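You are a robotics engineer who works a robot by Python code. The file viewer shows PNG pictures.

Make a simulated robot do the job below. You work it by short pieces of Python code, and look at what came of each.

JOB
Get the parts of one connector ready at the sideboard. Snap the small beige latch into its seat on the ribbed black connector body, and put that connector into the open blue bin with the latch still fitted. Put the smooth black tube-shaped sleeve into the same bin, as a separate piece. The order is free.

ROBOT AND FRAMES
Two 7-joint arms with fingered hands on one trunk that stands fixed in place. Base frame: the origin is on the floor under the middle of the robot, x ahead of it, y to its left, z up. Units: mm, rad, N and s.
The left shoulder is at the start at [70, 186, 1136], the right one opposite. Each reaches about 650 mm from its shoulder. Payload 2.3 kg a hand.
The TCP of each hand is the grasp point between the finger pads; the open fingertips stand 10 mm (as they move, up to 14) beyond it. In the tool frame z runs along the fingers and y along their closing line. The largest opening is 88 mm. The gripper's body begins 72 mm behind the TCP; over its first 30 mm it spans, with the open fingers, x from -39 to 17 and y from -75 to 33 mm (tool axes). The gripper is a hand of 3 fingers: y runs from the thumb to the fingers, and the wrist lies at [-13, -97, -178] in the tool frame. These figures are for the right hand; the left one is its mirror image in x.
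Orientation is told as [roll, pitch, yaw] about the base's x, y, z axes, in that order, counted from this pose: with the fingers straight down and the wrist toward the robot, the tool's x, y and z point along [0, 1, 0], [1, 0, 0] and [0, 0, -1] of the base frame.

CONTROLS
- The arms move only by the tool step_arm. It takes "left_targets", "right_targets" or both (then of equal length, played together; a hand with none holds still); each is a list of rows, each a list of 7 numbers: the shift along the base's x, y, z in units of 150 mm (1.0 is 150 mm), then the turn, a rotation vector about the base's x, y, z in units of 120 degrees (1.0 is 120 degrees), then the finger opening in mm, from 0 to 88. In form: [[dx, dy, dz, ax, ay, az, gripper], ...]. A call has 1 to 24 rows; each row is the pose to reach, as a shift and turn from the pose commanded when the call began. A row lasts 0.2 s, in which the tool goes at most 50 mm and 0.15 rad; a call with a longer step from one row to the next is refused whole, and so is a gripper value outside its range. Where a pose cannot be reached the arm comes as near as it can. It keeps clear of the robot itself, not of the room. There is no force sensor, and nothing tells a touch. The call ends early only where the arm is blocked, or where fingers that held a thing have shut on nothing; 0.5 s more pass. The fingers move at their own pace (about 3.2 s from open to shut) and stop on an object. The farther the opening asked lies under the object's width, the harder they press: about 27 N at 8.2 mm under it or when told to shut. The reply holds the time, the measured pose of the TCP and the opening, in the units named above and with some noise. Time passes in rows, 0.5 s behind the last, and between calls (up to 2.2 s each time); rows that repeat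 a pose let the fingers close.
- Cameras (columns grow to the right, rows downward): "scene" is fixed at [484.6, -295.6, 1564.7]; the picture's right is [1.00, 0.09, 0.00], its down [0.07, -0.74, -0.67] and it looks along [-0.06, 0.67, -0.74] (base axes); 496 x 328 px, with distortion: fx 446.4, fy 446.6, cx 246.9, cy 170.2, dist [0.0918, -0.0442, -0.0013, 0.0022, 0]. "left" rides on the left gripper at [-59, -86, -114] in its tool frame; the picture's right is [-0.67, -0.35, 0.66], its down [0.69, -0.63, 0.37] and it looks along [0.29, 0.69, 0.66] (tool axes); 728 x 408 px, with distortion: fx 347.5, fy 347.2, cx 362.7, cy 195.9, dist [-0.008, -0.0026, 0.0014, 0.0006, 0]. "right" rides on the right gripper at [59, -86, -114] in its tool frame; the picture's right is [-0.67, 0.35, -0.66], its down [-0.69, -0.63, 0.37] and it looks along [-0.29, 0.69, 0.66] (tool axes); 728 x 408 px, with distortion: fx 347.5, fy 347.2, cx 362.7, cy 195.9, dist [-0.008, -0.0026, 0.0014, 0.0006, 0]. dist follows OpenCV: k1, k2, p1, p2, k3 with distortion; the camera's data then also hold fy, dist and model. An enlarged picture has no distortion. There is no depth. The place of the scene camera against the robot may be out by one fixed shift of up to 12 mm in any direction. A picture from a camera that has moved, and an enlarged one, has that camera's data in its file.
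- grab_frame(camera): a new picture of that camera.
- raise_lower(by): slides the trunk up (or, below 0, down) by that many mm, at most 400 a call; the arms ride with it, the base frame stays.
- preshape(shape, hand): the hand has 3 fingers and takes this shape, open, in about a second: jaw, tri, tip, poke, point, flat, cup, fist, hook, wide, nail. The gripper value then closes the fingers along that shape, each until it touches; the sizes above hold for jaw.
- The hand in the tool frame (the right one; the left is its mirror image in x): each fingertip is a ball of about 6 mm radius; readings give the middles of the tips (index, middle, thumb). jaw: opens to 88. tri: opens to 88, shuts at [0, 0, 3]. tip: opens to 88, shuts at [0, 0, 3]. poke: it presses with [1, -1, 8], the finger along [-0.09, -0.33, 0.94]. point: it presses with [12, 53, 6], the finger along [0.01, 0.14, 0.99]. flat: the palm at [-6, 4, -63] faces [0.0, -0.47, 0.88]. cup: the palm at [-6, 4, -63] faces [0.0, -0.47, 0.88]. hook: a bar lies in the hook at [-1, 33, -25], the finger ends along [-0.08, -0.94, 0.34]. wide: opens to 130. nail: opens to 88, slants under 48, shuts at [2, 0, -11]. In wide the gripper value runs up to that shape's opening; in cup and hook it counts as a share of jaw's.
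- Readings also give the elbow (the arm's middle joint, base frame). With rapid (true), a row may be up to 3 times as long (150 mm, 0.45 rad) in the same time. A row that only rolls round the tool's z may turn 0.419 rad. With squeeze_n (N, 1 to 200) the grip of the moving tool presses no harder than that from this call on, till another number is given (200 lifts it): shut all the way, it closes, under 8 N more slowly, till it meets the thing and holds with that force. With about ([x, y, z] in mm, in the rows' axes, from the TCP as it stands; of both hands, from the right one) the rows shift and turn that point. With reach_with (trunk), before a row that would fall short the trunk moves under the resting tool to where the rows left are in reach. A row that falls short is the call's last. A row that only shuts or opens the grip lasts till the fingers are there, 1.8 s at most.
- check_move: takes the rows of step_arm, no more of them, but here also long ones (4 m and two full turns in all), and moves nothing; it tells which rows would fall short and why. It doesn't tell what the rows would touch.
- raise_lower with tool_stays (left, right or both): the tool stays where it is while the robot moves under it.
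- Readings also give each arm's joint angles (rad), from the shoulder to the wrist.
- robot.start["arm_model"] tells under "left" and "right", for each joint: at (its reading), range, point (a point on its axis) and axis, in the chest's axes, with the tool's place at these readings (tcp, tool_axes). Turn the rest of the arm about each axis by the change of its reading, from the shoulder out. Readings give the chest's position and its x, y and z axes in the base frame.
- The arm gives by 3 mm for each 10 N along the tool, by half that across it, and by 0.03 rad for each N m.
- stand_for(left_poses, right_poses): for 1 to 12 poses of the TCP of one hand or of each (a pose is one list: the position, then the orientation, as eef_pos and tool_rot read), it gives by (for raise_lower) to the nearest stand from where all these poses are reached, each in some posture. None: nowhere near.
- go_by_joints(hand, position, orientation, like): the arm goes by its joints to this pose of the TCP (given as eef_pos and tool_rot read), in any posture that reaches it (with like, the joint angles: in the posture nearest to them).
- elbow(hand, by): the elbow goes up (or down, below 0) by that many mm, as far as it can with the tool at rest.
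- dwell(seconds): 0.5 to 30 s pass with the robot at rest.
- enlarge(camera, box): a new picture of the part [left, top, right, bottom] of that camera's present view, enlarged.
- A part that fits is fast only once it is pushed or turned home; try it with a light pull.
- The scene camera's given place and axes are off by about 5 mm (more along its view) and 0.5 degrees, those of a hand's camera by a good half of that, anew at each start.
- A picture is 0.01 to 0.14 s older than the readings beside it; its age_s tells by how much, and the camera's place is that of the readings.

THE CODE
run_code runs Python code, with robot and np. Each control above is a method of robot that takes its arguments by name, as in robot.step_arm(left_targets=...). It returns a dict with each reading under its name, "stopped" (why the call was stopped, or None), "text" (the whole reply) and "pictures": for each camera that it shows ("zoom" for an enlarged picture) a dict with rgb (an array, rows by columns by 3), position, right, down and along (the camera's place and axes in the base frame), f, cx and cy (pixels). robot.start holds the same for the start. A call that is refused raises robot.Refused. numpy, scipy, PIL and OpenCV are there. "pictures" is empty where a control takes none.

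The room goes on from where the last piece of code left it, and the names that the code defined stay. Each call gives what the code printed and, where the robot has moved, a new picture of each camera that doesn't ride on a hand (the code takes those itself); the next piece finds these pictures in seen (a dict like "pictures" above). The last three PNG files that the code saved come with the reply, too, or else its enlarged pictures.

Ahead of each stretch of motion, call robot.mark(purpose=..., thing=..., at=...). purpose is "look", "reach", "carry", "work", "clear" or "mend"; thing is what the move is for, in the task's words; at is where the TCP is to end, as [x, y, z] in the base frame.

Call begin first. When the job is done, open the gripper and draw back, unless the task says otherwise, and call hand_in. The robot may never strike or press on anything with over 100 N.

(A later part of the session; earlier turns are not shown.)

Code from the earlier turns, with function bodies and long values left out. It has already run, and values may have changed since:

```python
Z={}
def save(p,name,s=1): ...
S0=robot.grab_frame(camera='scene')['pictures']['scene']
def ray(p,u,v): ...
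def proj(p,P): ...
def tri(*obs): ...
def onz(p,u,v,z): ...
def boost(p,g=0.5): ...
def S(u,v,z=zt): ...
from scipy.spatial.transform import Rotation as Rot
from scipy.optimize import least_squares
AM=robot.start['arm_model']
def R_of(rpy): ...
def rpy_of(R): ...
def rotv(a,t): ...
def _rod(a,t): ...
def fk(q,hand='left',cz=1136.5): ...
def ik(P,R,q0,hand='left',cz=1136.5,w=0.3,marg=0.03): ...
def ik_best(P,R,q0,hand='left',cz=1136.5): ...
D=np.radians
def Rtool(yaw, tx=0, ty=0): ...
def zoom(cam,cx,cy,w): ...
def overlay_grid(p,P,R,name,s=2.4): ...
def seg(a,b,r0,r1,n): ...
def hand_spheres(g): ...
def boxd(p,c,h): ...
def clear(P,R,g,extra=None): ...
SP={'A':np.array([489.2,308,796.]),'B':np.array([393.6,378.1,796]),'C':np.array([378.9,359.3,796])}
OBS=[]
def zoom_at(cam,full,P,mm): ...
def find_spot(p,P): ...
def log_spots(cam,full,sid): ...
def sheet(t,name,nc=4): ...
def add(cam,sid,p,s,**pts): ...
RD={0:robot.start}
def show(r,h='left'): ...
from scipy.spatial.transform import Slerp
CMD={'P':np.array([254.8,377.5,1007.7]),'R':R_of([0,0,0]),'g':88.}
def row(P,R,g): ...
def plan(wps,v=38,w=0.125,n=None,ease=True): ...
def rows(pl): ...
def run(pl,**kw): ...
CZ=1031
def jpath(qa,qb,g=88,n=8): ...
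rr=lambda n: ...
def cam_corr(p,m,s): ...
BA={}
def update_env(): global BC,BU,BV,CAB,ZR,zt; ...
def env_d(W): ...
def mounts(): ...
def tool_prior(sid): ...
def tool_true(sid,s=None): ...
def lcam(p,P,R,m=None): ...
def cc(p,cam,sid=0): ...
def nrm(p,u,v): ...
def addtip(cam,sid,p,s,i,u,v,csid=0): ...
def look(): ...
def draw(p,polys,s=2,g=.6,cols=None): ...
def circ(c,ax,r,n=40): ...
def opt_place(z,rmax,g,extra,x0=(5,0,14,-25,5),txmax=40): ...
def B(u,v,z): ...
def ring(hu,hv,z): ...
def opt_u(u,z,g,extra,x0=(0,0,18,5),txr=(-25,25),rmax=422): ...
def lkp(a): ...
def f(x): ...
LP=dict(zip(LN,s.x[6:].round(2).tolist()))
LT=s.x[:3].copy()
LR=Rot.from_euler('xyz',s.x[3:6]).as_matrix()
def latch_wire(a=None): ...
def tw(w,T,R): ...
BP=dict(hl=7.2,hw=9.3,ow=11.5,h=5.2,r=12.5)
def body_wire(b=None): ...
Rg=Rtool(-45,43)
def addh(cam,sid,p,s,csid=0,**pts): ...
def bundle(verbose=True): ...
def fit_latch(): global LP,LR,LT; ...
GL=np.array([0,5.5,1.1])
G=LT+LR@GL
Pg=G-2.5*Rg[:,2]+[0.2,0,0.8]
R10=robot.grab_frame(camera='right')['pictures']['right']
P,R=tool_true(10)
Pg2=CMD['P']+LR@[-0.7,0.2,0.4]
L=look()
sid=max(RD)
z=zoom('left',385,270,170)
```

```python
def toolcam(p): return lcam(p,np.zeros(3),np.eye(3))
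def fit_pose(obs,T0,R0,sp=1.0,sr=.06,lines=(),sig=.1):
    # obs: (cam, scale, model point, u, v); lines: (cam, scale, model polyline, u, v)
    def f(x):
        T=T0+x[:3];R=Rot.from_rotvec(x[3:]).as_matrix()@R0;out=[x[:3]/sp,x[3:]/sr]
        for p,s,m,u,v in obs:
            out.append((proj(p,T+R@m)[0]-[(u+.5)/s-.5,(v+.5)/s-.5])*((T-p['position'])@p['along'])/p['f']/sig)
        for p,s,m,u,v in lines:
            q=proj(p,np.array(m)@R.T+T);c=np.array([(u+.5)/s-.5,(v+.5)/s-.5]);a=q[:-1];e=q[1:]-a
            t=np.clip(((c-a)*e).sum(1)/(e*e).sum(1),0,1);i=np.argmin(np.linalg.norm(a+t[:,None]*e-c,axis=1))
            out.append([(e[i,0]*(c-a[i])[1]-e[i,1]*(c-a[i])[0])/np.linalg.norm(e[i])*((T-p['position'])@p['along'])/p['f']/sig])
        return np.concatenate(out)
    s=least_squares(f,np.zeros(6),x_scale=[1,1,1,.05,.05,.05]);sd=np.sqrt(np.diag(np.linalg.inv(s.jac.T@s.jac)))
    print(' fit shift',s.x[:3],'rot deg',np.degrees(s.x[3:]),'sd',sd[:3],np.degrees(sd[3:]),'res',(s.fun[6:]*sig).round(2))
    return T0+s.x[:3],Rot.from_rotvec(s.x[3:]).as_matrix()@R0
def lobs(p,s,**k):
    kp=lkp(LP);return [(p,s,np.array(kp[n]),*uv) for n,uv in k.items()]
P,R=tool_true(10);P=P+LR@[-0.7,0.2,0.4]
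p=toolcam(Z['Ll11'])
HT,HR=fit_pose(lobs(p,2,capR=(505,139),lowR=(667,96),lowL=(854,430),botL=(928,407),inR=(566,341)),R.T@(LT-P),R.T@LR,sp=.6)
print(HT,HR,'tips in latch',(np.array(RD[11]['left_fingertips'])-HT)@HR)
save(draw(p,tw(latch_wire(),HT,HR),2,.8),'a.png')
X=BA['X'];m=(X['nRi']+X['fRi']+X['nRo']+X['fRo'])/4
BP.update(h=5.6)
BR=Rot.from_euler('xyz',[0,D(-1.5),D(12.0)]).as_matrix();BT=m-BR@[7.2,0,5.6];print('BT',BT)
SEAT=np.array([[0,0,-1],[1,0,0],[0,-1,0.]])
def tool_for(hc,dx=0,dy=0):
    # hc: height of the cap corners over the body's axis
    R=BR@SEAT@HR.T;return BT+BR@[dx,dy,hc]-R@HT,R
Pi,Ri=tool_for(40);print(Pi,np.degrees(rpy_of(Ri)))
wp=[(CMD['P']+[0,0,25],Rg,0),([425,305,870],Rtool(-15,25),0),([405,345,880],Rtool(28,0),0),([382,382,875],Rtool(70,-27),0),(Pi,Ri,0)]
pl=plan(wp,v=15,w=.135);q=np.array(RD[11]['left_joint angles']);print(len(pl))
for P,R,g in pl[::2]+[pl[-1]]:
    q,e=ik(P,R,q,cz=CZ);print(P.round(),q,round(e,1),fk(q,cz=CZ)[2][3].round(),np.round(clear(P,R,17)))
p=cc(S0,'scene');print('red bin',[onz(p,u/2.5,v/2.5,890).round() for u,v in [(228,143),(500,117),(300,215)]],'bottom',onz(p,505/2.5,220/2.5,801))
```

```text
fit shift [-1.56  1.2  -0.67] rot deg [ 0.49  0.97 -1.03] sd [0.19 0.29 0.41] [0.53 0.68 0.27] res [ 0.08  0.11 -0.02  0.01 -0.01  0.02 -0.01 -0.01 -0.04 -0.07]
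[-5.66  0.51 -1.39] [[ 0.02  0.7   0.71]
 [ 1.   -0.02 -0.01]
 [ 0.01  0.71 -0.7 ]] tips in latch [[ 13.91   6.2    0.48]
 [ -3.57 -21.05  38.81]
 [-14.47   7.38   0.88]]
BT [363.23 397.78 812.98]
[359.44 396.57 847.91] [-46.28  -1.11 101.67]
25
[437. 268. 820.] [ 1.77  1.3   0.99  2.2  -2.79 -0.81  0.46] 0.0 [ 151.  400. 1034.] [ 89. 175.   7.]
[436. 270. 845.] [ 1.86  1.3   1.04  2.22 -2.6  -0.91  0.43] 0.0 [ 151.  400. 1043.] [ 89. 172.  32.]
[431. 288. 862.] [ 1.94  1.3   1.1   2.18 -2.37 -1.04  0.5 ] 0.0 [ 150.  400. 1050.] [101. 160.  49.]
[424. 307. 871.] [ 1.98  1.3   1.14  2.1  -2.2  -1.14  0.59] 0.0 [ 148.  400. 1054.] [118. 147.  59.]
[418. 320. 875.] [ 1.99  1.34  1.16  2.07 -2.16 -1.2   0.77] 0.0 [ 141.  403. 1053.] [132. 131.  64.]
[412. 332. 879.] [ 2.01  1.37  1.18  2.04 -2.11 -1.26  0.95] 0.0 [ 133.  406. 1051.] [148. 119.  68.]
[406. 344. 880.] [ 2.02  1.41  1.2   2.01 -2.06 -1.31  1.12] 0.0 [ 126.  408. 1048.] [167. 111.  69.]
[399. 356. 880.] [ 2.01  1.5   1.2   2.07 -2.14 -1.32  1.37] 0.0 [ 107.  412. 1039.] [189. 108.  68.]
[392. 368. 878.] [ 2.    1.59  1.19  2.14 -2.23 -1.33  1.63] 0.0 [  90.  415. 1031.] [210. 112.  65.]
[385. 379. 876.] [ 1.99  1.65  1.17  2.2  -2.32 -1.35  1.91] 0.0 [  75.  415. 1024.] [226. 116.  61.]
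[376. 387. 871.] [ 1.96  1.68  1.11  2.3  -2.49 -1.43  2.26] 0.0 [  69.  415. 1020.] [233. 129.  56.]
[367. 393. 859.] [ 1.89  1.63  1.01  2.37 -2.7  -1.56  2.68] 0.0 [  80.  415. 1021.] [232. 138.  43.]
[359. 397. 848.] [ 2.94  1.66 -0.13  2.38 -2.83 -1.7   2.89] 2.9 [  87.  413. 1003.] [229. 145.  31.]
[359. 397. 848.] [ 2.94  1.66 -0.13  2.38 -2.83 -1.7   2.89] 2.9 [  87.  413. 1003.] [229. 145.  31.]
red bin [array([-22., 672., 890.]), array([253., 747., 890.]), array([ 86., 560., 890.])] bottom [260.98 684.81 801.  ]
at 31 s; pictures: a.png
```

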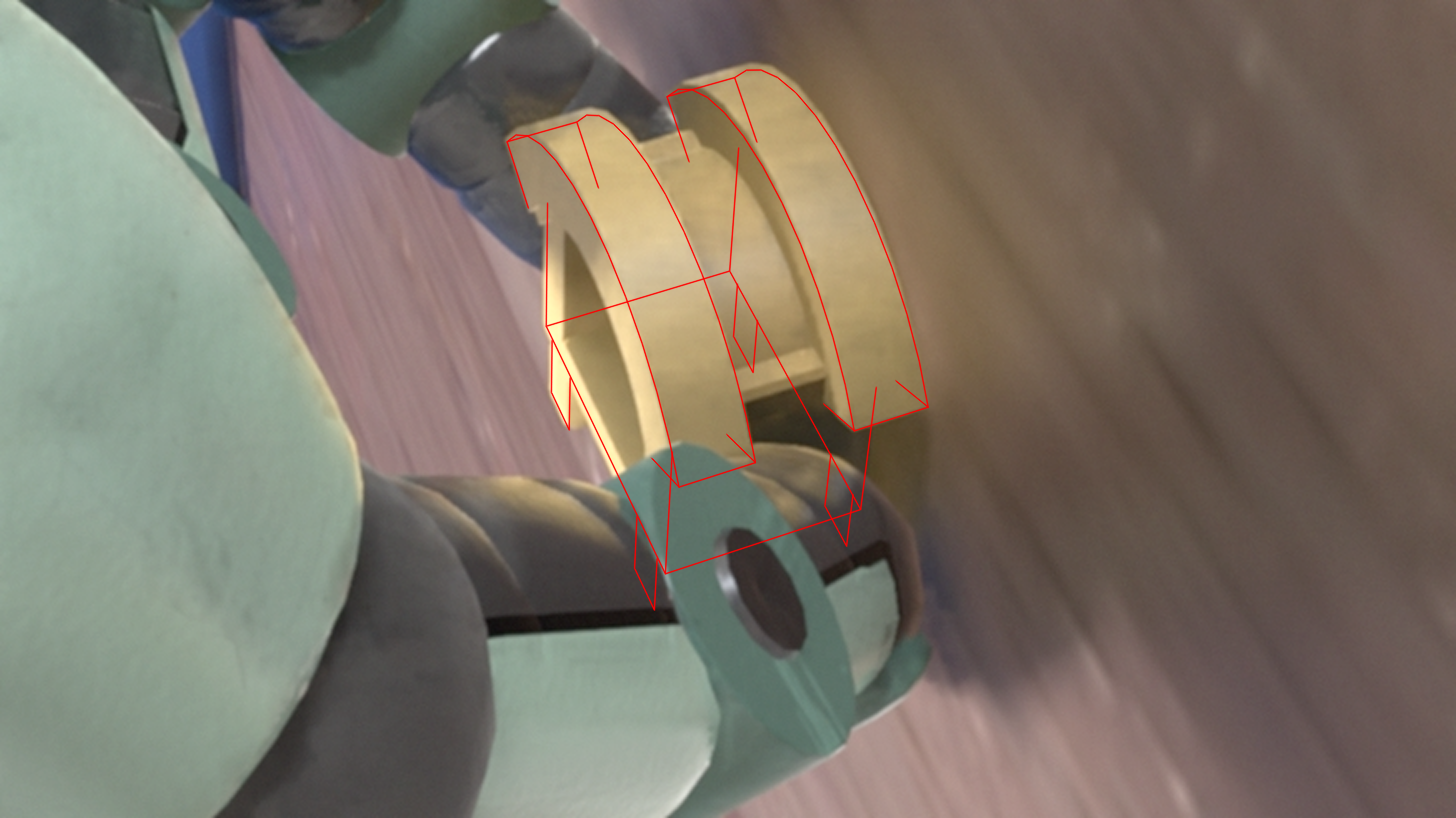

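```python
Pl=CMD['P']+[-3,3,60]
ql,e=ik(Pl,Rg,np.array(RD[11]['left_joint angles']),cz=CZ);print(ql,e)
Pi,Ri=tool_for(62)
for like in ([2.3,0.3,-0.3,2.3,0.6,0.9,1.05],[2.3,0.6,0.0,2.3,0.5,1.1,0.7],[2.2,0.9,0.3,2.3,0.4,1.3,0.4]):
    q,e=ik(Pi,Ri,np.array(like),cz=CZ);print(q,e);jpath(ql,q,17,8)
```

```text
[ 1.93  1.37  1.07  2.26 -2.49 -0.89  0.22] 0.0007518725244465848
[ 2.49  0.25 -0.38  2.41  0.56  0.94  1.05] 0.00017328729171529414
    0.0 [434. 271. 872.] [ 43.  -0. -45.] elb [ 135.  406. 1044.] clear [ 94. 175.  59.]
    0.12 [376. 177. 822.] [ 14.  -2. -51.] elb [ 161.  395. 1057.] clear [131. 276.  11.]
    0.25 [313. 112. 809.] [-13.  -1. -47.] elb [ 183.  381. 1073.] clear [175. 299.  -4.]
    0.38 [276.  74. 816.] [-35.   7. -36.] elb [ 201.  365. 1091.] clear [201. 311.  -2.]
    0.5 [278.  63. 819.] [-48.  20. -18.] elb [ 214.  346. 1111.] clear [203. 315.  -3.]
    0.62 [311.  86. 806.] [-48.  30.   8.] elb [ 223.  324. 1132.] clear [180. 313. -17.]
    0.75 [353. 158. 792.] [-39.  30.  42.] elb [ 227.  301. 1153.] clear [153. 265. -31.]
    0.88 [376. 272. 805.] [-36.  17.  74.] elb [ 226.  276. 1173.] clear [174. 193. -15.]
    1.0 [359. 396. 870.] [-46.  -1. 102.] elb [ 221.  250. 1192.] clear [238. 146.  53.]
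[ 2.6   0.56 -0.26  2.41  0.63  1.15  0.71] 0.0003365157663714373
    0.0 [434. 271. 872.] [ 43.  -0. -45.] elb [ 135.  406. 1044.] clear [ 94. 175.  59.]
    0.12 [383. 179. 832.] [ 16.  -5. -51.] elb [ 153.  399. 1055.] clear [126. 272.  21.]
    0.25 [332. 111. 831.] [-11.  -8. -47.] elb [ 168.  390. 1069.] clear [164. 291.  19.]
    0.38 [310.  70. 850.] [-35.  -6. -33.] elb [ 180.  380. 1085.] clear [178. 300.  36.]
    0.5 [325.  60. 865.] [-51.   3. -15.] elb [ 189.  369. 1103.] clear [167. 303.  47.]
    0.62 [366.  88. 861.] [-57.  13.   9.] elb [ 194.  356. 1122.] clear [138. 290.  41.]
    0.75 [403. 163. 846.] [-53.  18.  39.] elb [ 195.  343. 1142.] clear [110. 235.  24.]
    0.88 [407. 276. 841.] [-47.  12.  71.] elb [ 193.  328. 1162.] clear [149. 172.  21.]
    1.0 [359. 396. 870.] [-46.  -1. 102.] elb [ 187.  313. 1182.] clear [238. 146.  53.]
[ 2.69  0.9  -0.16  2.41  0.62  1.36  0.41] 0.0009054486575511836
    0.0 [434. 271. 872.] [ 43.  -0. -45.] elb [ 135.  406. 1044.] clear [ 94. 175.  59.]
    0.12 [390. 183. 843.] [ 17.  -7. -52.] elb [ 145.  402. 1052.] clear [120. 267.  31.]
    0.25 [351. 115. 854.] [ -8. -16. -47.] elb [ 152.  398. 1062.] clear [156. 283.  40.]
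    0.38 [341.  76. 887.] [-33. -19. -31.] elb [ 158.  393. 1074.] clear [163. 289.  72.]
    0.5 [367.  73. 915.] [-53. -14.  -9.] elb [ 162.  389. 1087.] clear [146. 292. 102.]
    0.62 [409. 111. 921.] [-64.  -4.  16.] elb [ 163.  383. 1101.] clear [103. 251. 104.]
    0.75 [439. 190. 903.] [-63.   5.  42.] elb [ 162.  378. 1116.] clear [ 80. 195.  84.]
    0.88 [426. 294. 879.] [-56.   7.  72.] elb [ 157.  373. 1132.] clear [142. 150.  60.]
    1.0 [359. 396. 870.] [-46.  -1. 102.] elb [ 151.  367. 1147.] clear [238. 146.  53.]
at 31 s; pictures: none, as the robot has not moved
```

```python
Pl=CMD['P']+[-2,6,50]
ql,e=ik(Pl,Rg,np.array(RD[11]['left_joint angles']),cz=CZ)
Pi,Ri=tool_for(55)
qe,e=ik(Pi,Ri,np.array([2.3,0.3,-0.3,2.3,0.6,0.9,1.05]),cz=CZ);print(qe,e)
rg=np.array(AM['left']['range'])
def f(qv):
    out=[]
    for k,(a,b) in enumerate(((ql,qv),(qv,qe))):
        for t in np.linspace(.2,1,5):
            P,R,pts=fk(a+(b-a)*t,cz=CZ);s=(k+t)/2
            out.append((P-(Pl*(1-s)+Pi*s+[0,0,30*np.sin(np.pi*s)]))*[1,1,2])
    out.append(25*(qv-(ql+qe)/2));out.append([3*max(0,200-fk(qv,cz=CZ)[2][3][1])])
    return np.concatenate(out)
s=least_squares(f,np.array([2.5,0.2,-0.3,1.9,-1.1,0,0.8]),bounds=(rg[:,0]+.15,rg[:,1]-.15));qv=s.x;print(qv)
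jpath(ql,qv,17,6);jpath(qv,qe,17,6)
```

```text
[ 2.45  0.26 -0.37  2.4   0.55  0.97  1.07] 0.00016390014052477137
[ 2.82  0.9   0.04  1.64 -1.04 -0.64 -0.7 ]
    0.0 [435. 274. 862.] [ 43.  -0. -45.] elb [ 135.  406. 1041.] clear [ 94. 172.  49.]
    0.17 [429. 278. 842.] [ 37.   7. -47.] elb [ 147.  401. 1055.] clear [ 97. 173.  28.]
    0.33 [424. 288. 834.] [ 32.  13. -49.] elb [ 156.  395. 1073.] clear [104. 170.  19.]
    0.5 [421. 305. 838.] [ 28.  16. -49.] elb [ 159.  388. 1093.] clear [113. 160.  22.]
    0.67 [421. 326. 853.] [ 26.  18. -47.] elb [ 158.  381. 1115.] clear [123. 144.  37.]
    0.83 [425. 352. 880.] [ 25.  16. -43.] elb [ 150.  373. 1138.] clear [134. 122.  64.]
    1.0 [429. 384. 919.] [ 27.  13. -38.] elb [ 137.  364. 1159.] clear [158.  96. 104.]
    0.0 [429. 384. 919.] [ 27.  13. -38.] elb [ 137.  364. 1159.] clear [158.  96. 104.]
    0.17 [434. 318. 895.] [ 10.   1. -24.] elb [ 151.  349. 1170.] clear [122. 124.  84.]
    0.33 [436. 275. 878.] [-8. -3. -3.] elb [ 166.  332. 1179.] clear [102. 134.  66.]
    0.5 [438. 264. 863.] [-23.  -0.  22.] elb [ 182.  314. 1185.] clear [105. 139.  49.]
    0.67 [431. 287. 849.] [-32.   4.  49.] elb [ 197.  295. 1188.] clear [132. 134.  33.]
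    0.83 [407. 337. 844.] [-38.   4.  76.] elb [ 212.  274. 1188.] clear [181. 132.  27.]
    1.0 [359. 396. 863.] [-46.  -1. 102.] elb [ 226.  253. 1186.] clear [235. 146.  46.]
at 31 s; pictures: none, as the robot has not moved
```

```python
def dev(a,b):
    Ps=np.array([fk(a+(b-a)*t,cz=CZ)[0] for t in np.linspace(0,1,9)])
    return np.linalg.norm(np.diff(Ps,axis=0),axis=1).sum(),Ps[:,2].min()
res=[]
for yaw in (-20,10,40,70):
  for tx in (-20,0,20):
    for ty in (-15,0):
      for q2 in (0.0,0.3):
        P=np.array([415,325,905.]);R=Rtool(yaw,tx,ty)
        q,e=ik(P,R,np.array([2.5,q2,-0.4+q2,1.9,-1.0,0,0.6]),cz=CZ)
        if e>.5: continue
        a,b=dev(ql,q),dev(q,qe);res.append((a[0]+b[0]+3*max(0,850-min(a[1],b[1])),yaw,tx,ty,q,a,b))
res.sort(key=lambda x:x[0])
for x in res[:6]: print(x[1:4],x[4],np.round(x[5]),np.round(x[6]))
def f(qv):
    out=[]
    for k,(a,b) in enumerate(((ql,qv),(qv,qe))):
        F=[fk(a+(b-a)*t,cz=CZ) for t in np.linspace(0,1,6)];Ps=np.array([x[0] for x in F])
        out.append(np.diff(Ps,axis=0).ravel());out.append(2*np.maximum(0,858-Ps[:,2]))
        out.append([60*Rot.from_matrix(F[i][1]@F[i+1][1].T).magnitude() for i in range(5)])
    out.append(10*(qv-(ql+qe)/2));out.append([max(0,195-fk(qv,cz=CZ)[2][3][1])])
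    return np.concatenate(out)
s=least_squares(f,res[0][4],bounds=(rg[:,0]+.1,rg[:,1]-.1));qv=s.x;print(qv)
jpath(ql,qv,17,6);jpath(qv,qe,17,6)
```

```text
(-20, 0, 0) [ 2.87  1.03  0.03  1.72 -0.87 -0.62 -0.32] [134. 831.] [263. 844.]
(10, -20, 0) [ 2.94  0.85 -0.28  1.81 -0.37 -0.34 -0.14] [231. 809.] [161. 853.]
(40, -20, -15) [ 2.83  0.69 -0.21  1.78 -0.65 -0.46  0.7 ] [227. 806.] [197. 854.]
(-20, 0, -15) [ 2.61  0.82  0.19  1.49 -0.72 -0.87 -0.35] [162. 817.] [299. 834.]
(-20, 20, -15) [ 2.73  0.49 -0.05  1.82 -1.   -0.49  0.03] [199. 817.] [263. 847.]
(10, -20, -15) [ 2.67  0.96  0.11  1.47 -0.61 -0.84  0.04] [178. 812.] [273. 838.]
Traceback (most recent call last):
  File "code38", line 24, in <module>
    s=least_squares(f,res[0][4],bounds=(rg[:,0]+.1,rg[:,1]-.1));qv=s.x;print(qv)
ValueError: Initial guess is outside of provided bounds
at 31 s; pictures: none, as the robot has not moved
```

```python
Pl=CMD['P']+[-4,10,75]
ql,e=ik(Pl,Rg,np.array(RD[11]['left_joint angles']),cz=CZ)
s=least_squares(f,np.clip(res[0][4],rg[:,0]+.11,rg[:,1]-.11),bounds=(rg[:,0]+.1,rg[:,1]-.1));qv=s.x;print(qv)
jpath(ql,qv,17,5);jpath(qv,qe,17,5)
out=[]
for yaw,tx in ((-30,25),(-20,0),(0,-20),(20,0),(30,-30),(60,-20),(60,-45),(0,-45),(-30,-30)):
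  for ty in (-15,0,20,35):
    P=np.array([420,310,900.]);R=Rtool(yaw,tx,ty);q=ql
    for t in np.linspace(.2,1,5): q,e=ik(Pl+(P-Pl)*t,Slerp([0,1],Rot.from_matrix([Rg,R]))(t).as_matrix(),q,cz=CZ)
    out.append((np.round(dev(q,qe)).tolist(),yaw,tx,ty,q,round(e,1)))
for o in sorted(out,key=lambda o:o[0][0])[:8]: print(o)
```

```text
[ 2.87  2.14 -0.34  1.81 -1.71  0.95 -0.42]
    0.0 [433. 278. 887.] [ 43.  -0. -45.] elb [ 127.  408. 1044.] clear [102. 171.  74.]
    0.2 [428. 279. 863.] [ 33. -11. -47.] elb [  96.  414. 1029.] clear [110. 173.  50.]
    0.4 [429. 277. 857.] [ 26. -28. -45.] elb [  70.  414. 1004.] clear [121. 173.  41.]
    0.6 [434. 283. 864.] [ 19. -48. -36.] elb [ 54. 407. 971.] clear [123. 164.  39.]
    0.8 [436. 299. 868.] [  4. -66. -13.] elb [ 49. 394. 935.] clear [133. 150.  13.]
    1.0 [430. 316. 857.] [-38. -73.  39.] elb [ 55. 374. 899.] clear [151. 141. -29.]
    0.0 [430. 316. 857.] [-38. -73.  39.] elb [ 55. 374. 899.] clear [151. 141. -29.]
    0.2 [435. 344. 868.] [-54. -51.  49.] elb [ 72. 408. 974.] clear [162. 115.  17.]
    0.4 [438. 356. 868.] [-57. -28.  53.] elb [ 103.  412. 1052.] clear [166.  95.  52.]
    0.6 [429. 363. 859.] [-54.  -9.  63.] elb [ 146.  384. 1119.] clear [180.  98.  45.]
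    0.8 [403. 376. 851.] [-48.   1.  80.] elb [ 190.  329. 1165.] clear [205. 116.  34.]
    1.0 [359. 396. 863.] [-46.  -1. 102.] elb [ 226.  253. 1186.] clear [235. 146.  46.]
([442.0, 779.0], -30, -30, 35, array([ 1.98,  1.59,  0.92,  1.53, -0.13, -0.72, -1.09]), np.float64(0.0))
([467.0, 797.0], 0, -45, 20, array([ 2.09,  1.75,  0.94,  1.83, -0.93, -0.43,  0.03]), np.float64(0.0))
([475.0, 810.0], 0, -45, 35, array([ 2.13,  1.89,  0.8 ,  2.04, -1.83, -0.1 ,  0.82]), np.float64(0.0))
([499.0, 796.0], -30, 25, 35, array([ 2.14,  1.84,  0.92,  2.06, -1.32, -0.29, -0.9 ]), np.float64(0.0))
([509.0, 798.0], -20, 0, 35, array([ 2.08,  1.82,  0.97,  2.02, -1.36, -0.3 , -0.38]), np.float64(0.0))
([510.0, 783.0], -30, -30, 20, array([ 1.82,  1.44,  1.19,  1.35, -0.45, -0.96, -0.76]), np.float64(0.0))
([514.0, 790.0], 0, -45, 0, array([ 1.86,  1.47,  1.18,  1.43, -0.67, -0.9 , -0.13]), np.float64(0.0))
([543.0, 791.0], 0, -45, -15, array([ 1.74,  1.21,  1.3 ,  1.01, -0.62, -1.3 , -0.2 ]), np.float64(0.0))
at 31 s; pictures: none, as the robot has not moved
```

```python
Pf,Rf=tool_for(17)
for cz in (980,1031,1080,1130,1180):
    q,e,m=ik_best(Pf,Rf,np.array([1.8,1.55,1.0,2.35,-2.75,-1.65,2.85]),cz=cz);print(cz,q,round(e,2),round(m,2),fk(q,cz=cz)[2][3].round())
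Pl=CMD['P']+[-4,10,60]
ql,e=ik(Pl,Rg,np.array(RD[11]['left_joint angles']),cz=CZ)
def follow(q,Pa,Ra,Pb,Rb,n=6):
    for t in np.linspace(1/n,1,n): q,e=ik(Pa+(Pb-Pa)*t,Slerp([0,1],Rot.from_matrix([Ra,Rb]))(t).as_matrix(),q,cz=CZ)
    return q,e
Pa,Ra=np.array([425,300,890.]),Rtool(-5,15,0)
qa,e=follow(ql,Pl,Rg,Pa,Ra);print('qa',qa,e)
out=[]
for yaw in (30,45,60,75):
  for tx in (-25,-12,0):
    for ty in (-10,0,10):
        P=np.array([395,360,895.]);R=Rtool(yaw,tx,ty)
        def g(q):
            p,r,pts=fk(q,cz=CZ);return np.r_[p-P,200*Rot.from_matrix(r@R.T).as_rotvec(),.1*(pts[3][1]-215),.01*(q[4]+.8)]
        for q5 in (-1.5,0):
            s=least_squares(g,np.array([2.6,0.1,-0.4,1.9,q5,0,1.0]),bounds=(rg[:,0]+.02,rg[:,1]-.02));q=s.x
            if np.linalg.norm(s.fun[:6])>.3: continue
            a,b=dev(qa,q),dev(q,qe);out.append((a[0]+b[0]+3*max(0,850-min(a[1],b[1])),yaw,tx,ty,q,a,b))
out.sort(key=lambda x:x[0])
for x in out[:8]: print(x[1:4],x[4],np.round(x[5]),np.round(x[6]))
```

```text
980 [ 1.77  1.57  1.13  2.41 -2.7  -1.74  2.91] 0.08 0.1 [ 93. 414. 974.]
1031 [ 0.61  1.49  2.08  2.32 -2.86 -1.67  3.  ] 2.88 0.0 [ 101.  412. 1005.]
1080 [ 0.63  1.4   1.98  2.18 -2.86 -1.6   3.  ] 20.61 0.0 [ 112.  407. 1037.]
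1130 [ 0.64  1.3   1.89  2.   -2.86 -1.51  3.  ] 36.41 0.0 [ 125.  400. 1068.]
1180 [ 0.64  1.18  1.82  1.79 -2.86 -1.4   3.  ] 49.71 0.0 [ 139.  389. 1096.]
qa [ 2.02  1.27  1.2   2.02 -2.02 -1.2   0.66] 8.499871825420896e-05
(75, 0, -10) [ 2.55  0.09 -0.42  1.71 -0.38 -0.59  1.22] [329. 800.] [160. 850.]
(75, 0, -10) [ 2.55  0.09 -0.42  1.71 -0.38 -0.59  1.22] [329. 800.] [160. 850.]
(75, 0, 0) [ 2.59  0.1  -0.28  1.84 -0.95 -0.6   1.8 ] [292. 811.] [232. 843.]
(75, 0, 0) [ 2.59  0.1  -0.28  1.84 -0.95 -0.6   1.8 ] [292. 811.] [232. 843.]
(60, 0, -10) [ 2.58  0.08 -0.48  1.78 -0.2  -0.44  0.8 ] [356. 799.] [133. 854.]
(60, 0, -10) [ 2.58  0.08 -0.48  1.78 -0.2  -0.44  0.8 ] [356. 799.] [133. 854.]
(45, 0, -10) [ 2.58  0.08 -0.55  1.81  0.23 -0.37  0.13] [398. 799.] [ 98. 853.]
(45, 0, -10) [ 2.58  0.08 -0.55  1.81  0.23 -0.37  0.13] [398. 799.] [ 98. 853.]
at 31 s; pictures: none, as the robot has not moved
```

```python
PM,RM=np.array([395,360,895.]),Rtool(48,-4,-10)
pl=plan([(CMD['P']+[-1,2,25],Rg,0),([425,305,875],Rtool(-12,25,-4),0),(PM,RM,0)],v=15,w=.14)
txt=robot.check_move(left_targets=rows(pl))['text'];print(len(pl),txt)
if txt.startswith('every'):
    robot.mark(purpose='carry',thing='small beige latch',at=Pf.round(1).tolist())
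    r=run(pl);L=look();sid=max(RD)
    z=zoom('left',385,270,170);Z['Ll12']=z;save(draw(toolcam(z),tw(latch_wire(),HT,HR),1.5,.8),'a.png');save(boost(L,.7),'b.png',1.7)
    q=np.array(r['left_joint angles']);jpath(q,qe,17,6)
```

```text
16 every row is in reach
left fingertips at the last pose, as now bent (base frame): [[404.0, 370.0, 890.0], [391.0, 370.0, 938.0], [386.0, 350.0, 895.0]]
t 34.6 stopped None pos [395.3, 361.7, 896.2] rot [-0.069, 0.172, 0.828] gap 14.9 
 tips [[0.4, 13.4, 3.3], [6.8, -2.2, -46.8], [0.1, -12.4, 2.0]] q [2.049, 1.361, 1.269, 1.859, -1.878, -1.52, 1.33] elbow [137.7, 404.7, 1056.4] chest [3.8, 2.3, 1030.8]
 sid 12 cmd [395. 360. 895.] err [0.3 1.7 1.2] [0.0028, -0.0001, 0.0022]
    0.0 [392. 358. 897.] [-4. 10. 47.] elb [ 134.  405. 1056.] clear [198. 107.  83.]
    0.17 [381. 211. 861.] [-19.  26.  22.] elb [ 166.  390. 1075.] clear [117. 195.  41.]
    0.33 [343. 112. 852.] [-39.  40.   8.] elb [ 192.  369. 1096.] clear [135. 253.  28.]
    0.5 [338.  73. 844.] [-52.  50.  13.] elb [ 211.  345. 1118.] clear [155. 276.  14.]
    0.67 [368. 110. 814.] [-46.  50.  43.] elb [ 223.  317. 1141.] clear [142. 281. -14.]
    0.83 [391. 233. 798.] [-39.  31.  76.] elb [ 228.  286. 1164.] clear [145. 208. -25.]
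    1.0 [359. 396. 863.] [-46.  -1. 102.] elb [ 226.  253. 1186.] clear [235. 146.  46.]
at 35 s; pictures: scene, a.png, b.png
```

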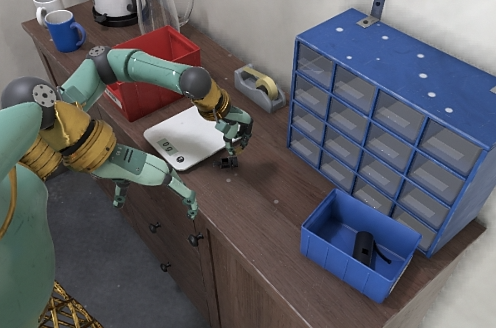

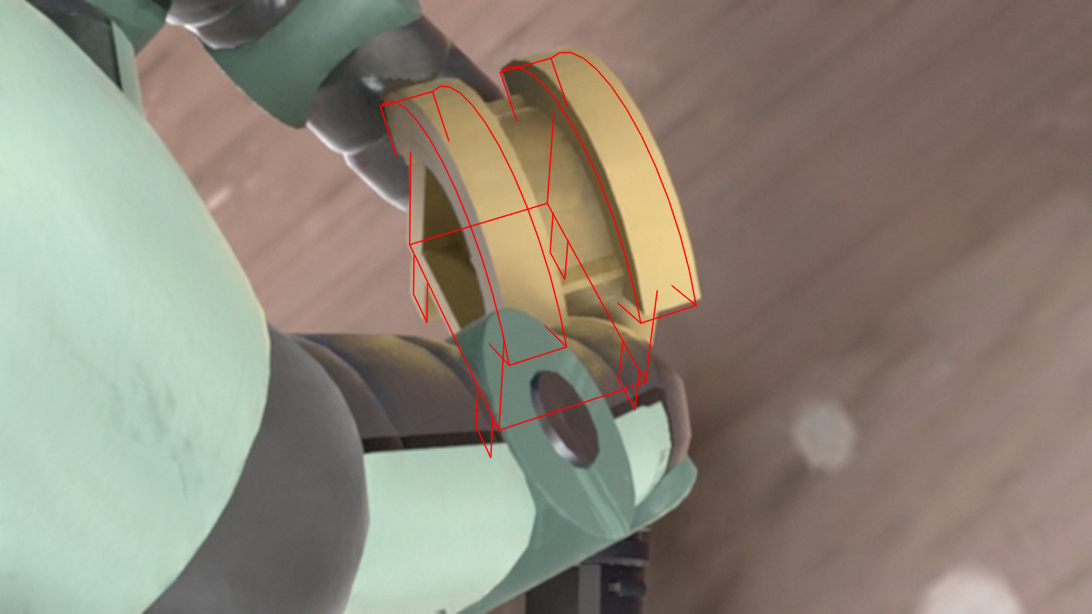

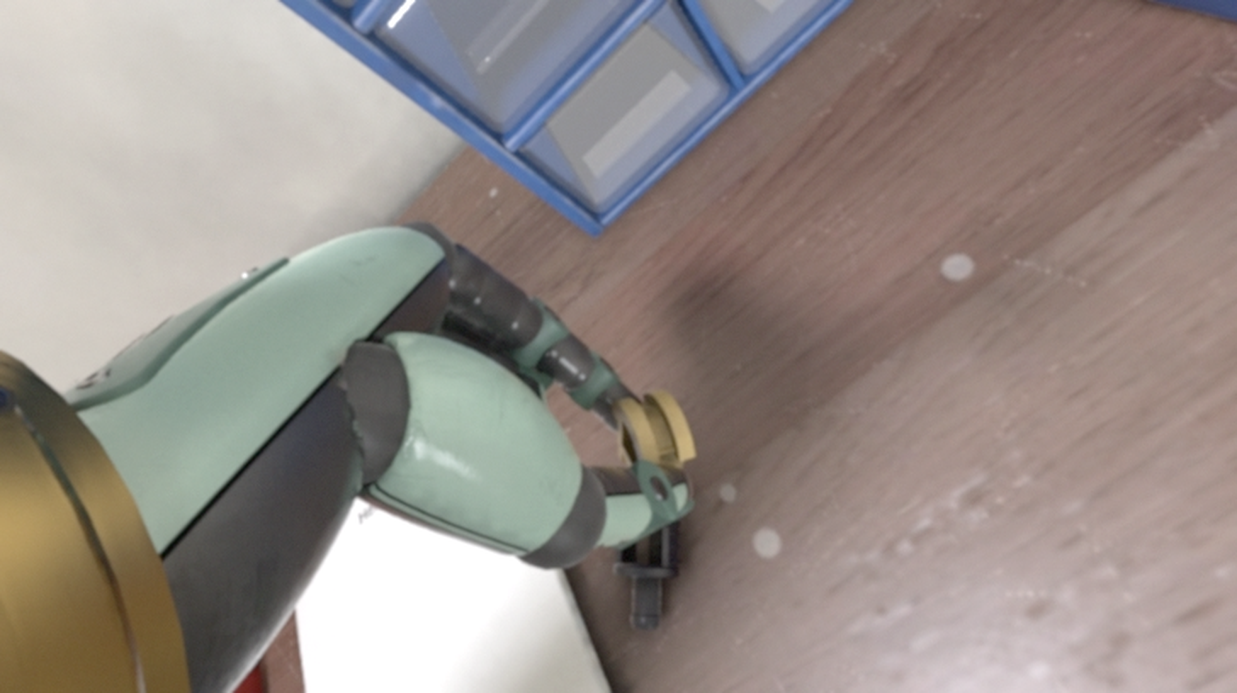

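```python
t=log_spots('left',L,12)
Z['Sh12']=zoom_at('scene',cc(S0,'scene'),PM+[0,0,35],220);Z['Sl12']=zoom_at('scene',cc(S0,'scene'),PM+[0,0,-15],110)
Z['Lb12']=zoom('left',385,335,150)
robot.mark(purpose='carry',thing='small beige latch',at=Pf.round(1).tolist())
r=robot.elbow(hand='left',by=165);RD[max(RD)+1]=r;show(r);print(r['text'][-300:])
L=look();sid=max(RD);t=log_spots('left',L,sid)
q=np.array(r['left_joint angles']);jpath(q,qe,17,6)
Z['Ll13']=zoom('left',385,270,170)
Z['Sl13']=zoom_at('scene',cc(S0,'scene'),PM+[0,0,-15],110)
save(boost(Z['Ll13'],.8),'a.png',2);save(boost(Z['Sl13'],.7),'b.png',2.4);save(boost(Z['Lb12'],.6),'c.png',2)
```

```text
left A [484.75 304.31 801.26]
left B [388.73 374.97 801.26]
left C [374.24 356.58 801.26]
t 36.9 stopped None pos [397.8, 360.7, 896.0] rot [-0.071, 0.171, 0.826] gap 14.6 
 tips [[0.4, 13.4, 3.3], [6.8, -2.2, -46.8], [-0.8, -13.2, 2.6]] q [2.749, 0.363, -0.346, 1.859, -0.761, -0.398, 0.998] elbow [172.8, 275.3, 1216.8] chest [5.0, 2.4, 1031.8]
.7, 49.7, 3.1], [-0.2, -50.1, 0.9]]
right_joint angles: [2.672, 0.002, 1.436, 1.452, 2.039, 1.503, -1.738]
right_elbow: [173.6, -164.1, 1233.3]
trunk travel left (down, up): [-589.0, 251.0]
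chest position: [5.0, 2.4, 1031.8]
chest axes: [[1.0, 0.0, -0.0039], [0.0, 1.0, -0.002], [0.0039, 0.002, 1.0]]
left A [485.74 304.81 801.26]
left B [389.63 375.93 801.26]
left C [375.12 357.32 801.26]
    0.0 [392. 359. 896.] [-4. 10. 47.] elb [ 171.  274. 1218.] clear [198. 107.  82.]
    0.17 [408. 324. 878.] [-17.  12.  50.] elb [ 180.  271. 1214.] clear [172. 121.  62.]
    0.33 [420. 307. 868.] [-27.  13.  56.] elb [ 190.  267. 1209.] clear [154. 129.  50.]
    0.5 [425. 310. 862.] [-35.  13.  65.] elb [ 199.  264. 1204.] clear [154. 129.  43.]
    0.67 [419. 330. 857.] [-40.  11.  77.] elb [ 208.  260. 1198.] clear [167. 126.  38.]
    0.83 [397. 361. 857.] [-44.   6.  89.] elb [ 217.  257. 1192.] clear [200. 131.  38.]
    1.0 [359. 396. 863.] [-46.  -1. 102.] elb [ 226.  253. 1186.] clear [235. 146.  46.]
at 37 s; pictures: scene, a.png, b.png, c.png
```

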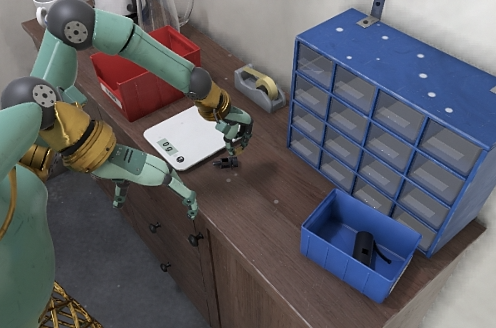

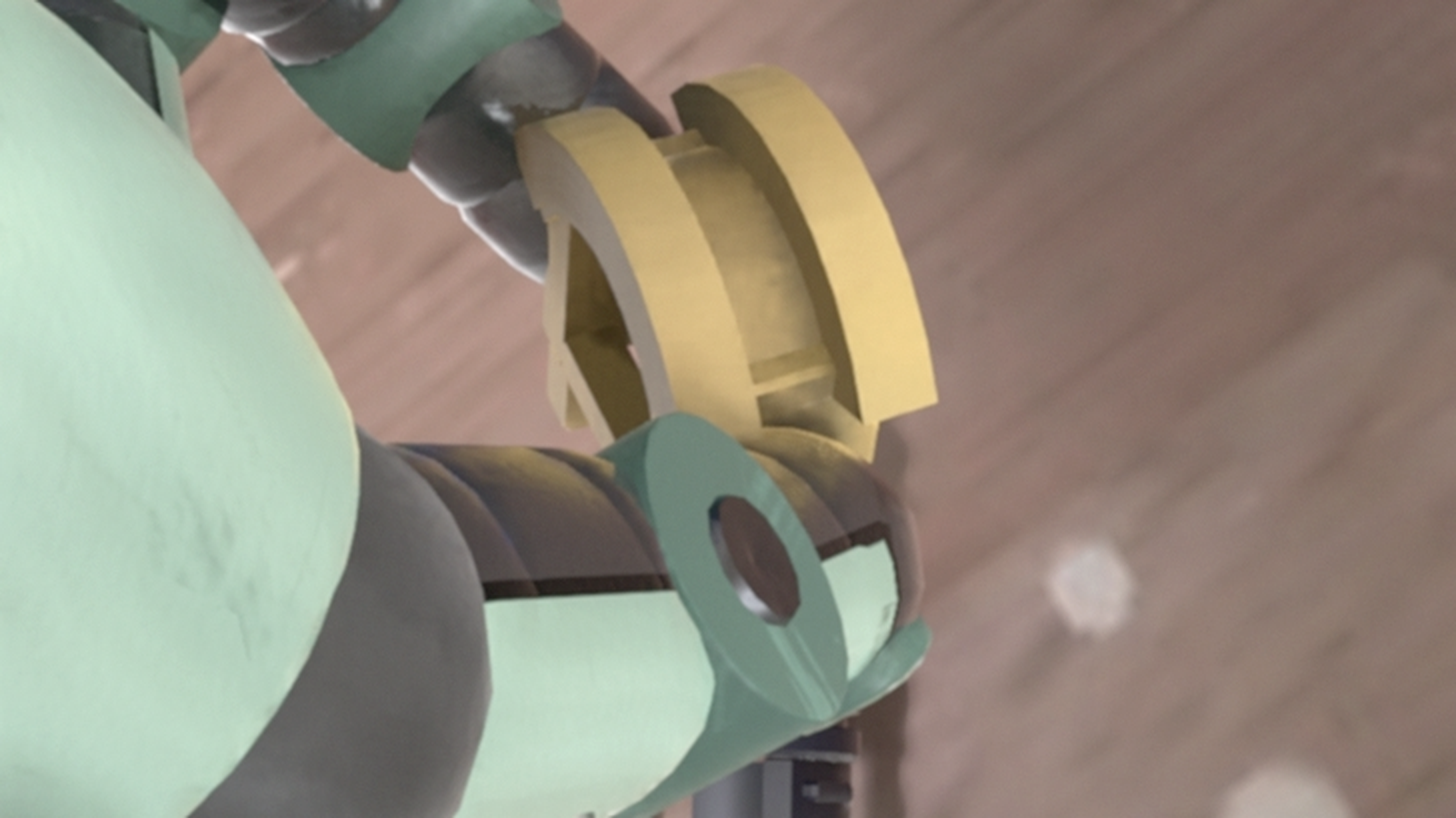

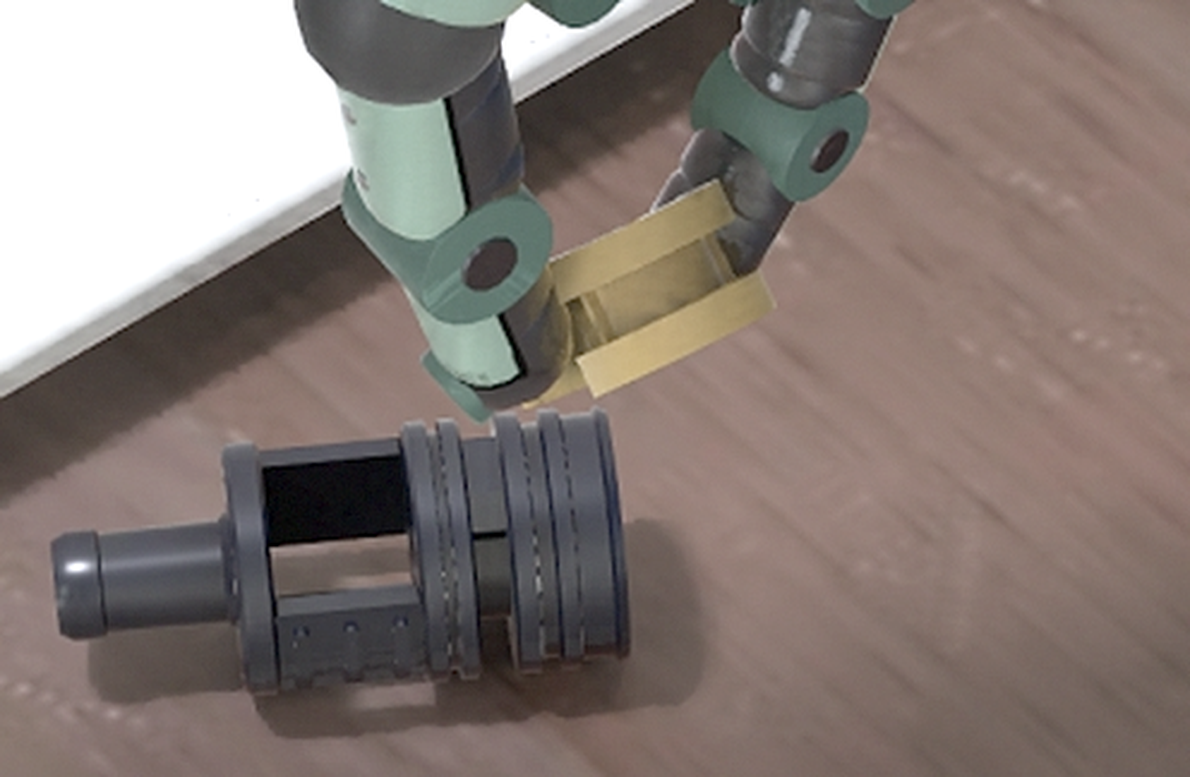

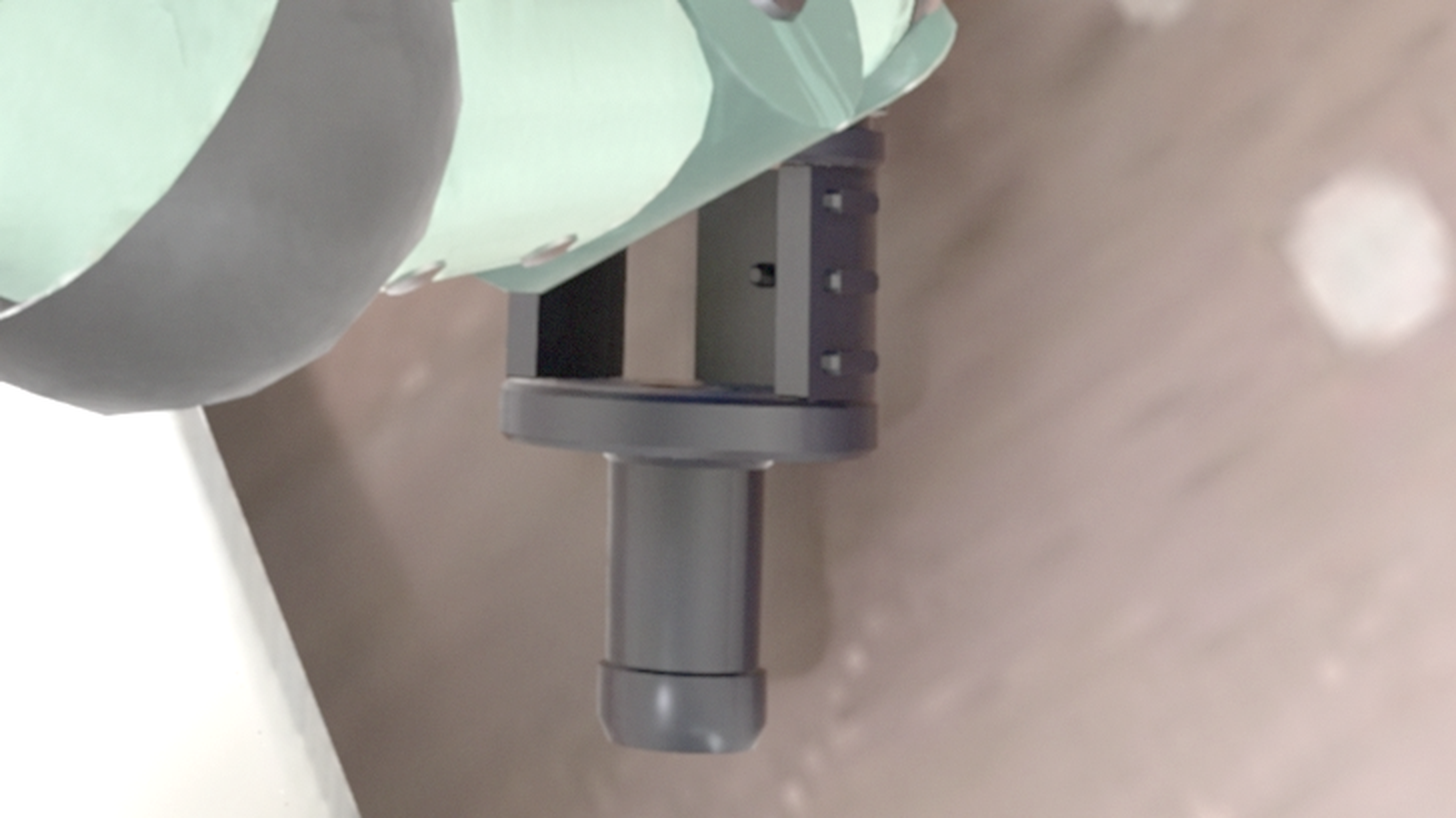

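```python
add('left',12,Z['Lb12'],2,nRi=(778,168),nRo=(811,166),nBi=(775,395),nBo=(808,397))
add('scene',0,Z['Sb'],2.4,nBi=(460,459),nBo=(463,486))
k13l=dict(capR=(511,139),lowR=(670,95),lowL=(865,427),botL=(939,402),inR=(565,343))
k13s=dict(capR=(717,178),uppR=(737,217),lowR=(758,269),botR=(776,306),lowL=(578,361),botL=(595,398))
add('left',13,Z['Ll13'],2,**{'h13'+k:v for k,v in k13l.items()});add('scene',0,Z['Sl13'],2.4,**{'h13'+k:v for k,v in k13s.items()})
bundle(True);fit_latch();zt=BA['z']
def in_tool(p,sid):
    P,R=tool_true(sid);q=dict(p);q.update(position=R.T@(p['position']-P),right=R.T@p['right'],down=R.T@p['down'],along=R.T@p['along']);return q
p1=toolcam(Z['Ll13']);p2=in_tool(cc(Z['Sl13'],'scene'),13)
HT,HR=fit_pose(lobs(p1,2,**k13l)+lobs(p2,2.4,**k13s),HT,HR)
print(HT,'tips in latch',(np.array(RD[13]['left_fingertips'])-HT)@HR)
def bkp():
    b=BP;k={'barb':[-28.8,0,0]}
    for n,sy in (('n',-1),('f',1)):
        for e,sx in (('R',1),('B',-1)):
            k[n+e+'i']=[sx*b['hl'],sy*b['hw'],b['h']];k[n+e+'o']=[sx*b['hl'],sy*b['ow'],b['h']]
    return k
bo=[(cc(o[3],o[1],o[2]),1,np.array(bkp()[o[0]]),o[4],o[5]) for o in OBS if o[0] in bkp()]
BT,BR=fit_pose(bo,BT,BR);print(BT,np.degrees(Rot.from_matrix(BR).as_euler('xyz')))
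P,R=tool_true(13)
save(draw(cc(Z['Sl13'],'scene'),tw(latch_wire(),P+R@HT,R@HR)+tw(body_wire(),BT,BR),2.4,.7),'a.png')
save(draw(cc(Z['Lb12'],'left',12),tw(body_wire(),BT,BR),1.6,.6),'b.png')
Pi,Ri=tool_for(50);print(Pi,np.degrees(rpy_of(Ri)))
qe,e=ik(Pi,Ri,qe,cz=CZ);print(qe);jpath(np.array(RD[13]['left_joint angles']),qe,17,6)
```

```text
tip left 3 [-0.86 -0.78]
  tip left 3 [0.58 0.27]
  tip left 9 [-0.41 -0.44]
  tip left 10 [0.21 0.08]
  tip scene 7 [ 0.62 -0.12]
  tip scene 7 [-0.71  0.06]
rms 0.52 max 2.8 z 801.36 +- 0.58
scene [ 3.27  4.29 -2.22] [ 4.1  -8.89  6.4 ]
left [-0.96 -1.11  0.15] [ 0.    3.14 -1.96]
right [1.03 2.61 1.23] [ 1.05  1.49 -3.16]
left sd [0.46 0.4  0.59] {'mf': array([ -4.4 ,  -0.28, -96.2 ]), 'mr': array([  -4.09,  -28.24, -108.47]), 'pf': array([ 20.55,  -0.45, -94.82])}
('left', 0) [0.14 0.13 0.62] [-0.58 -0.96  0.8 ]
('left', 1) [-0.1   0.14 -0.15] [-0.69  1.41  0.39]
('left', 2) [ 0.39 -0.33  0.08] [-0.02 -0.4  -0.56]
('left', 3) [0.04 0.36 0.33] [ 0.12 -1.24 -0.44]
('left', 5) [-0.58  0.47  0.3 ] [ 0.11 -0.37  0.04]
('left', 7) [ 0.19 -0.17 -0.27] [ 0.25  0.35 -0.25]
('left', 8) [ 0.46 -0.43 -0.33] [0.44 0.36 0.13]
('left', 9) [-0.39  0.79  0.72] [-1.1  -1.55  0.36]
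('left', 10) [-0.    0.05  0.07] [0.75 0.15 0.55]
('left', 12) [ 0.59 -0.45 -0.45] [ 0.34 -0.68 -1.5 ]
('left', 13) [-0.79 -0.28 -0.85] [-0.32  1.73 -0.15]
('right', 0) [-0.1  -0.1  -0.13] [-1.22  0.12  0.9 ]
('right', 1) [ 0.05 -0.02  0.02] [-0.05 -0.28 -0.17]
('right', 9) [ 0.1  -0.15  0.03] [0.51 0.17 0.21]
('right', 10) [-0.07  0.07 -0.  ] [ 0.07 -0.23 -0.4 ]
[434.11 264.57 807.81] [ -3.04  -0.01 -44.98] {'cw': 11.6, 'ct': 6.53, 'rail': 3.94, 'fw': 8.4, 'ft': 5.46, 'fe': 12.04, 'iw': 5.57, 'ie': 9.87, 'pw': 7.42, 'pe': 16.64, 'pt': 5.51} rms 0.0883715918331679
 fit shift [-0.81 -0.83 -0.81] rot deg [ 0.19  2.02 -1.15] sd [0.11 0.12 0.14] [0.27 0.53 0.2 ] res [-0.11 -0.06 -0.03 -0.    0.01 -0.06  0.01  0.04 -0.03 -0.09 -0.02  0.1  -0.2   0.06  0.05 -0.06  0.05  0.08 -0.07 -0.1   0.05  0.09]
[-6.47 -0.32 -2.2 ] tips in latch [[ 14.04   8.27   0.45]
 [ -1.88 -20.8   41.63]
 [-12.6    7.87   0.61]]
 fit shift [-0.01  0.13  0.36] rot deg [-0.77  2.07  0.34] sd [0.05 0.04 0.07] [0.28 0.31 0.13] res [-0.01  0.02  0.03  0.1  -0.01  0.01  0.11  0.04 -0.03  0.07 -0.17 -0.03 -0.24  0.06  0.03 -0.04  0.12 -0.15  0.09  0.13 -0.06 -0.18  0.02  0.09
 -0.03 -0.07  0.32 -0.2   0.07 -0.    0.2   0.16 -0.01  0.17  0.12 -0.1   0.11 -0.19]
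[363.22 397.91 813.34] [-0.32  0.69 12.35]
[360.8  398.23 857.16] [-46.09  -1.72 101.3 ]
[ 2.41  0.27 -0.36  2.38  0.55  0.99  1.07]
    0.0 [392. 359. 896.] [-4. 10. 47.] elb [ 171.  274. 1218.] clear [198. 107.  82.]
    0.17 [408. 324. 877.] [-17.  12.  50.] elb [ 181.  271. 1213.] clear [172. 120.  60.]
    0.33 [421. 307. 866.] [-27.  13.  56.] elb [ 192.  268. 1207.] clear [154. 128.  48.]
    0.5 [426. 311. 858.] [-35.  13.  65.] elb [ 202.  264. 1201.] clear [153. 127.  39.]
    0.67 [420. 331. 853.] [-40.  11.  77.] elb [ 212.  261. 1195.] clear [167. 124.  34.]
    0.83 [398. 363. 851.] [-44.   6.  89.] elb [ 222.  258. 1187.] clear [200. 129.  33.]
    1.0 [361. 398. 857.] [-46.  -2. 101.] elb [ 231.  255. 1179.] clear [232. 143.  41.]
at 37 s; pictures: a.png, b.png
```

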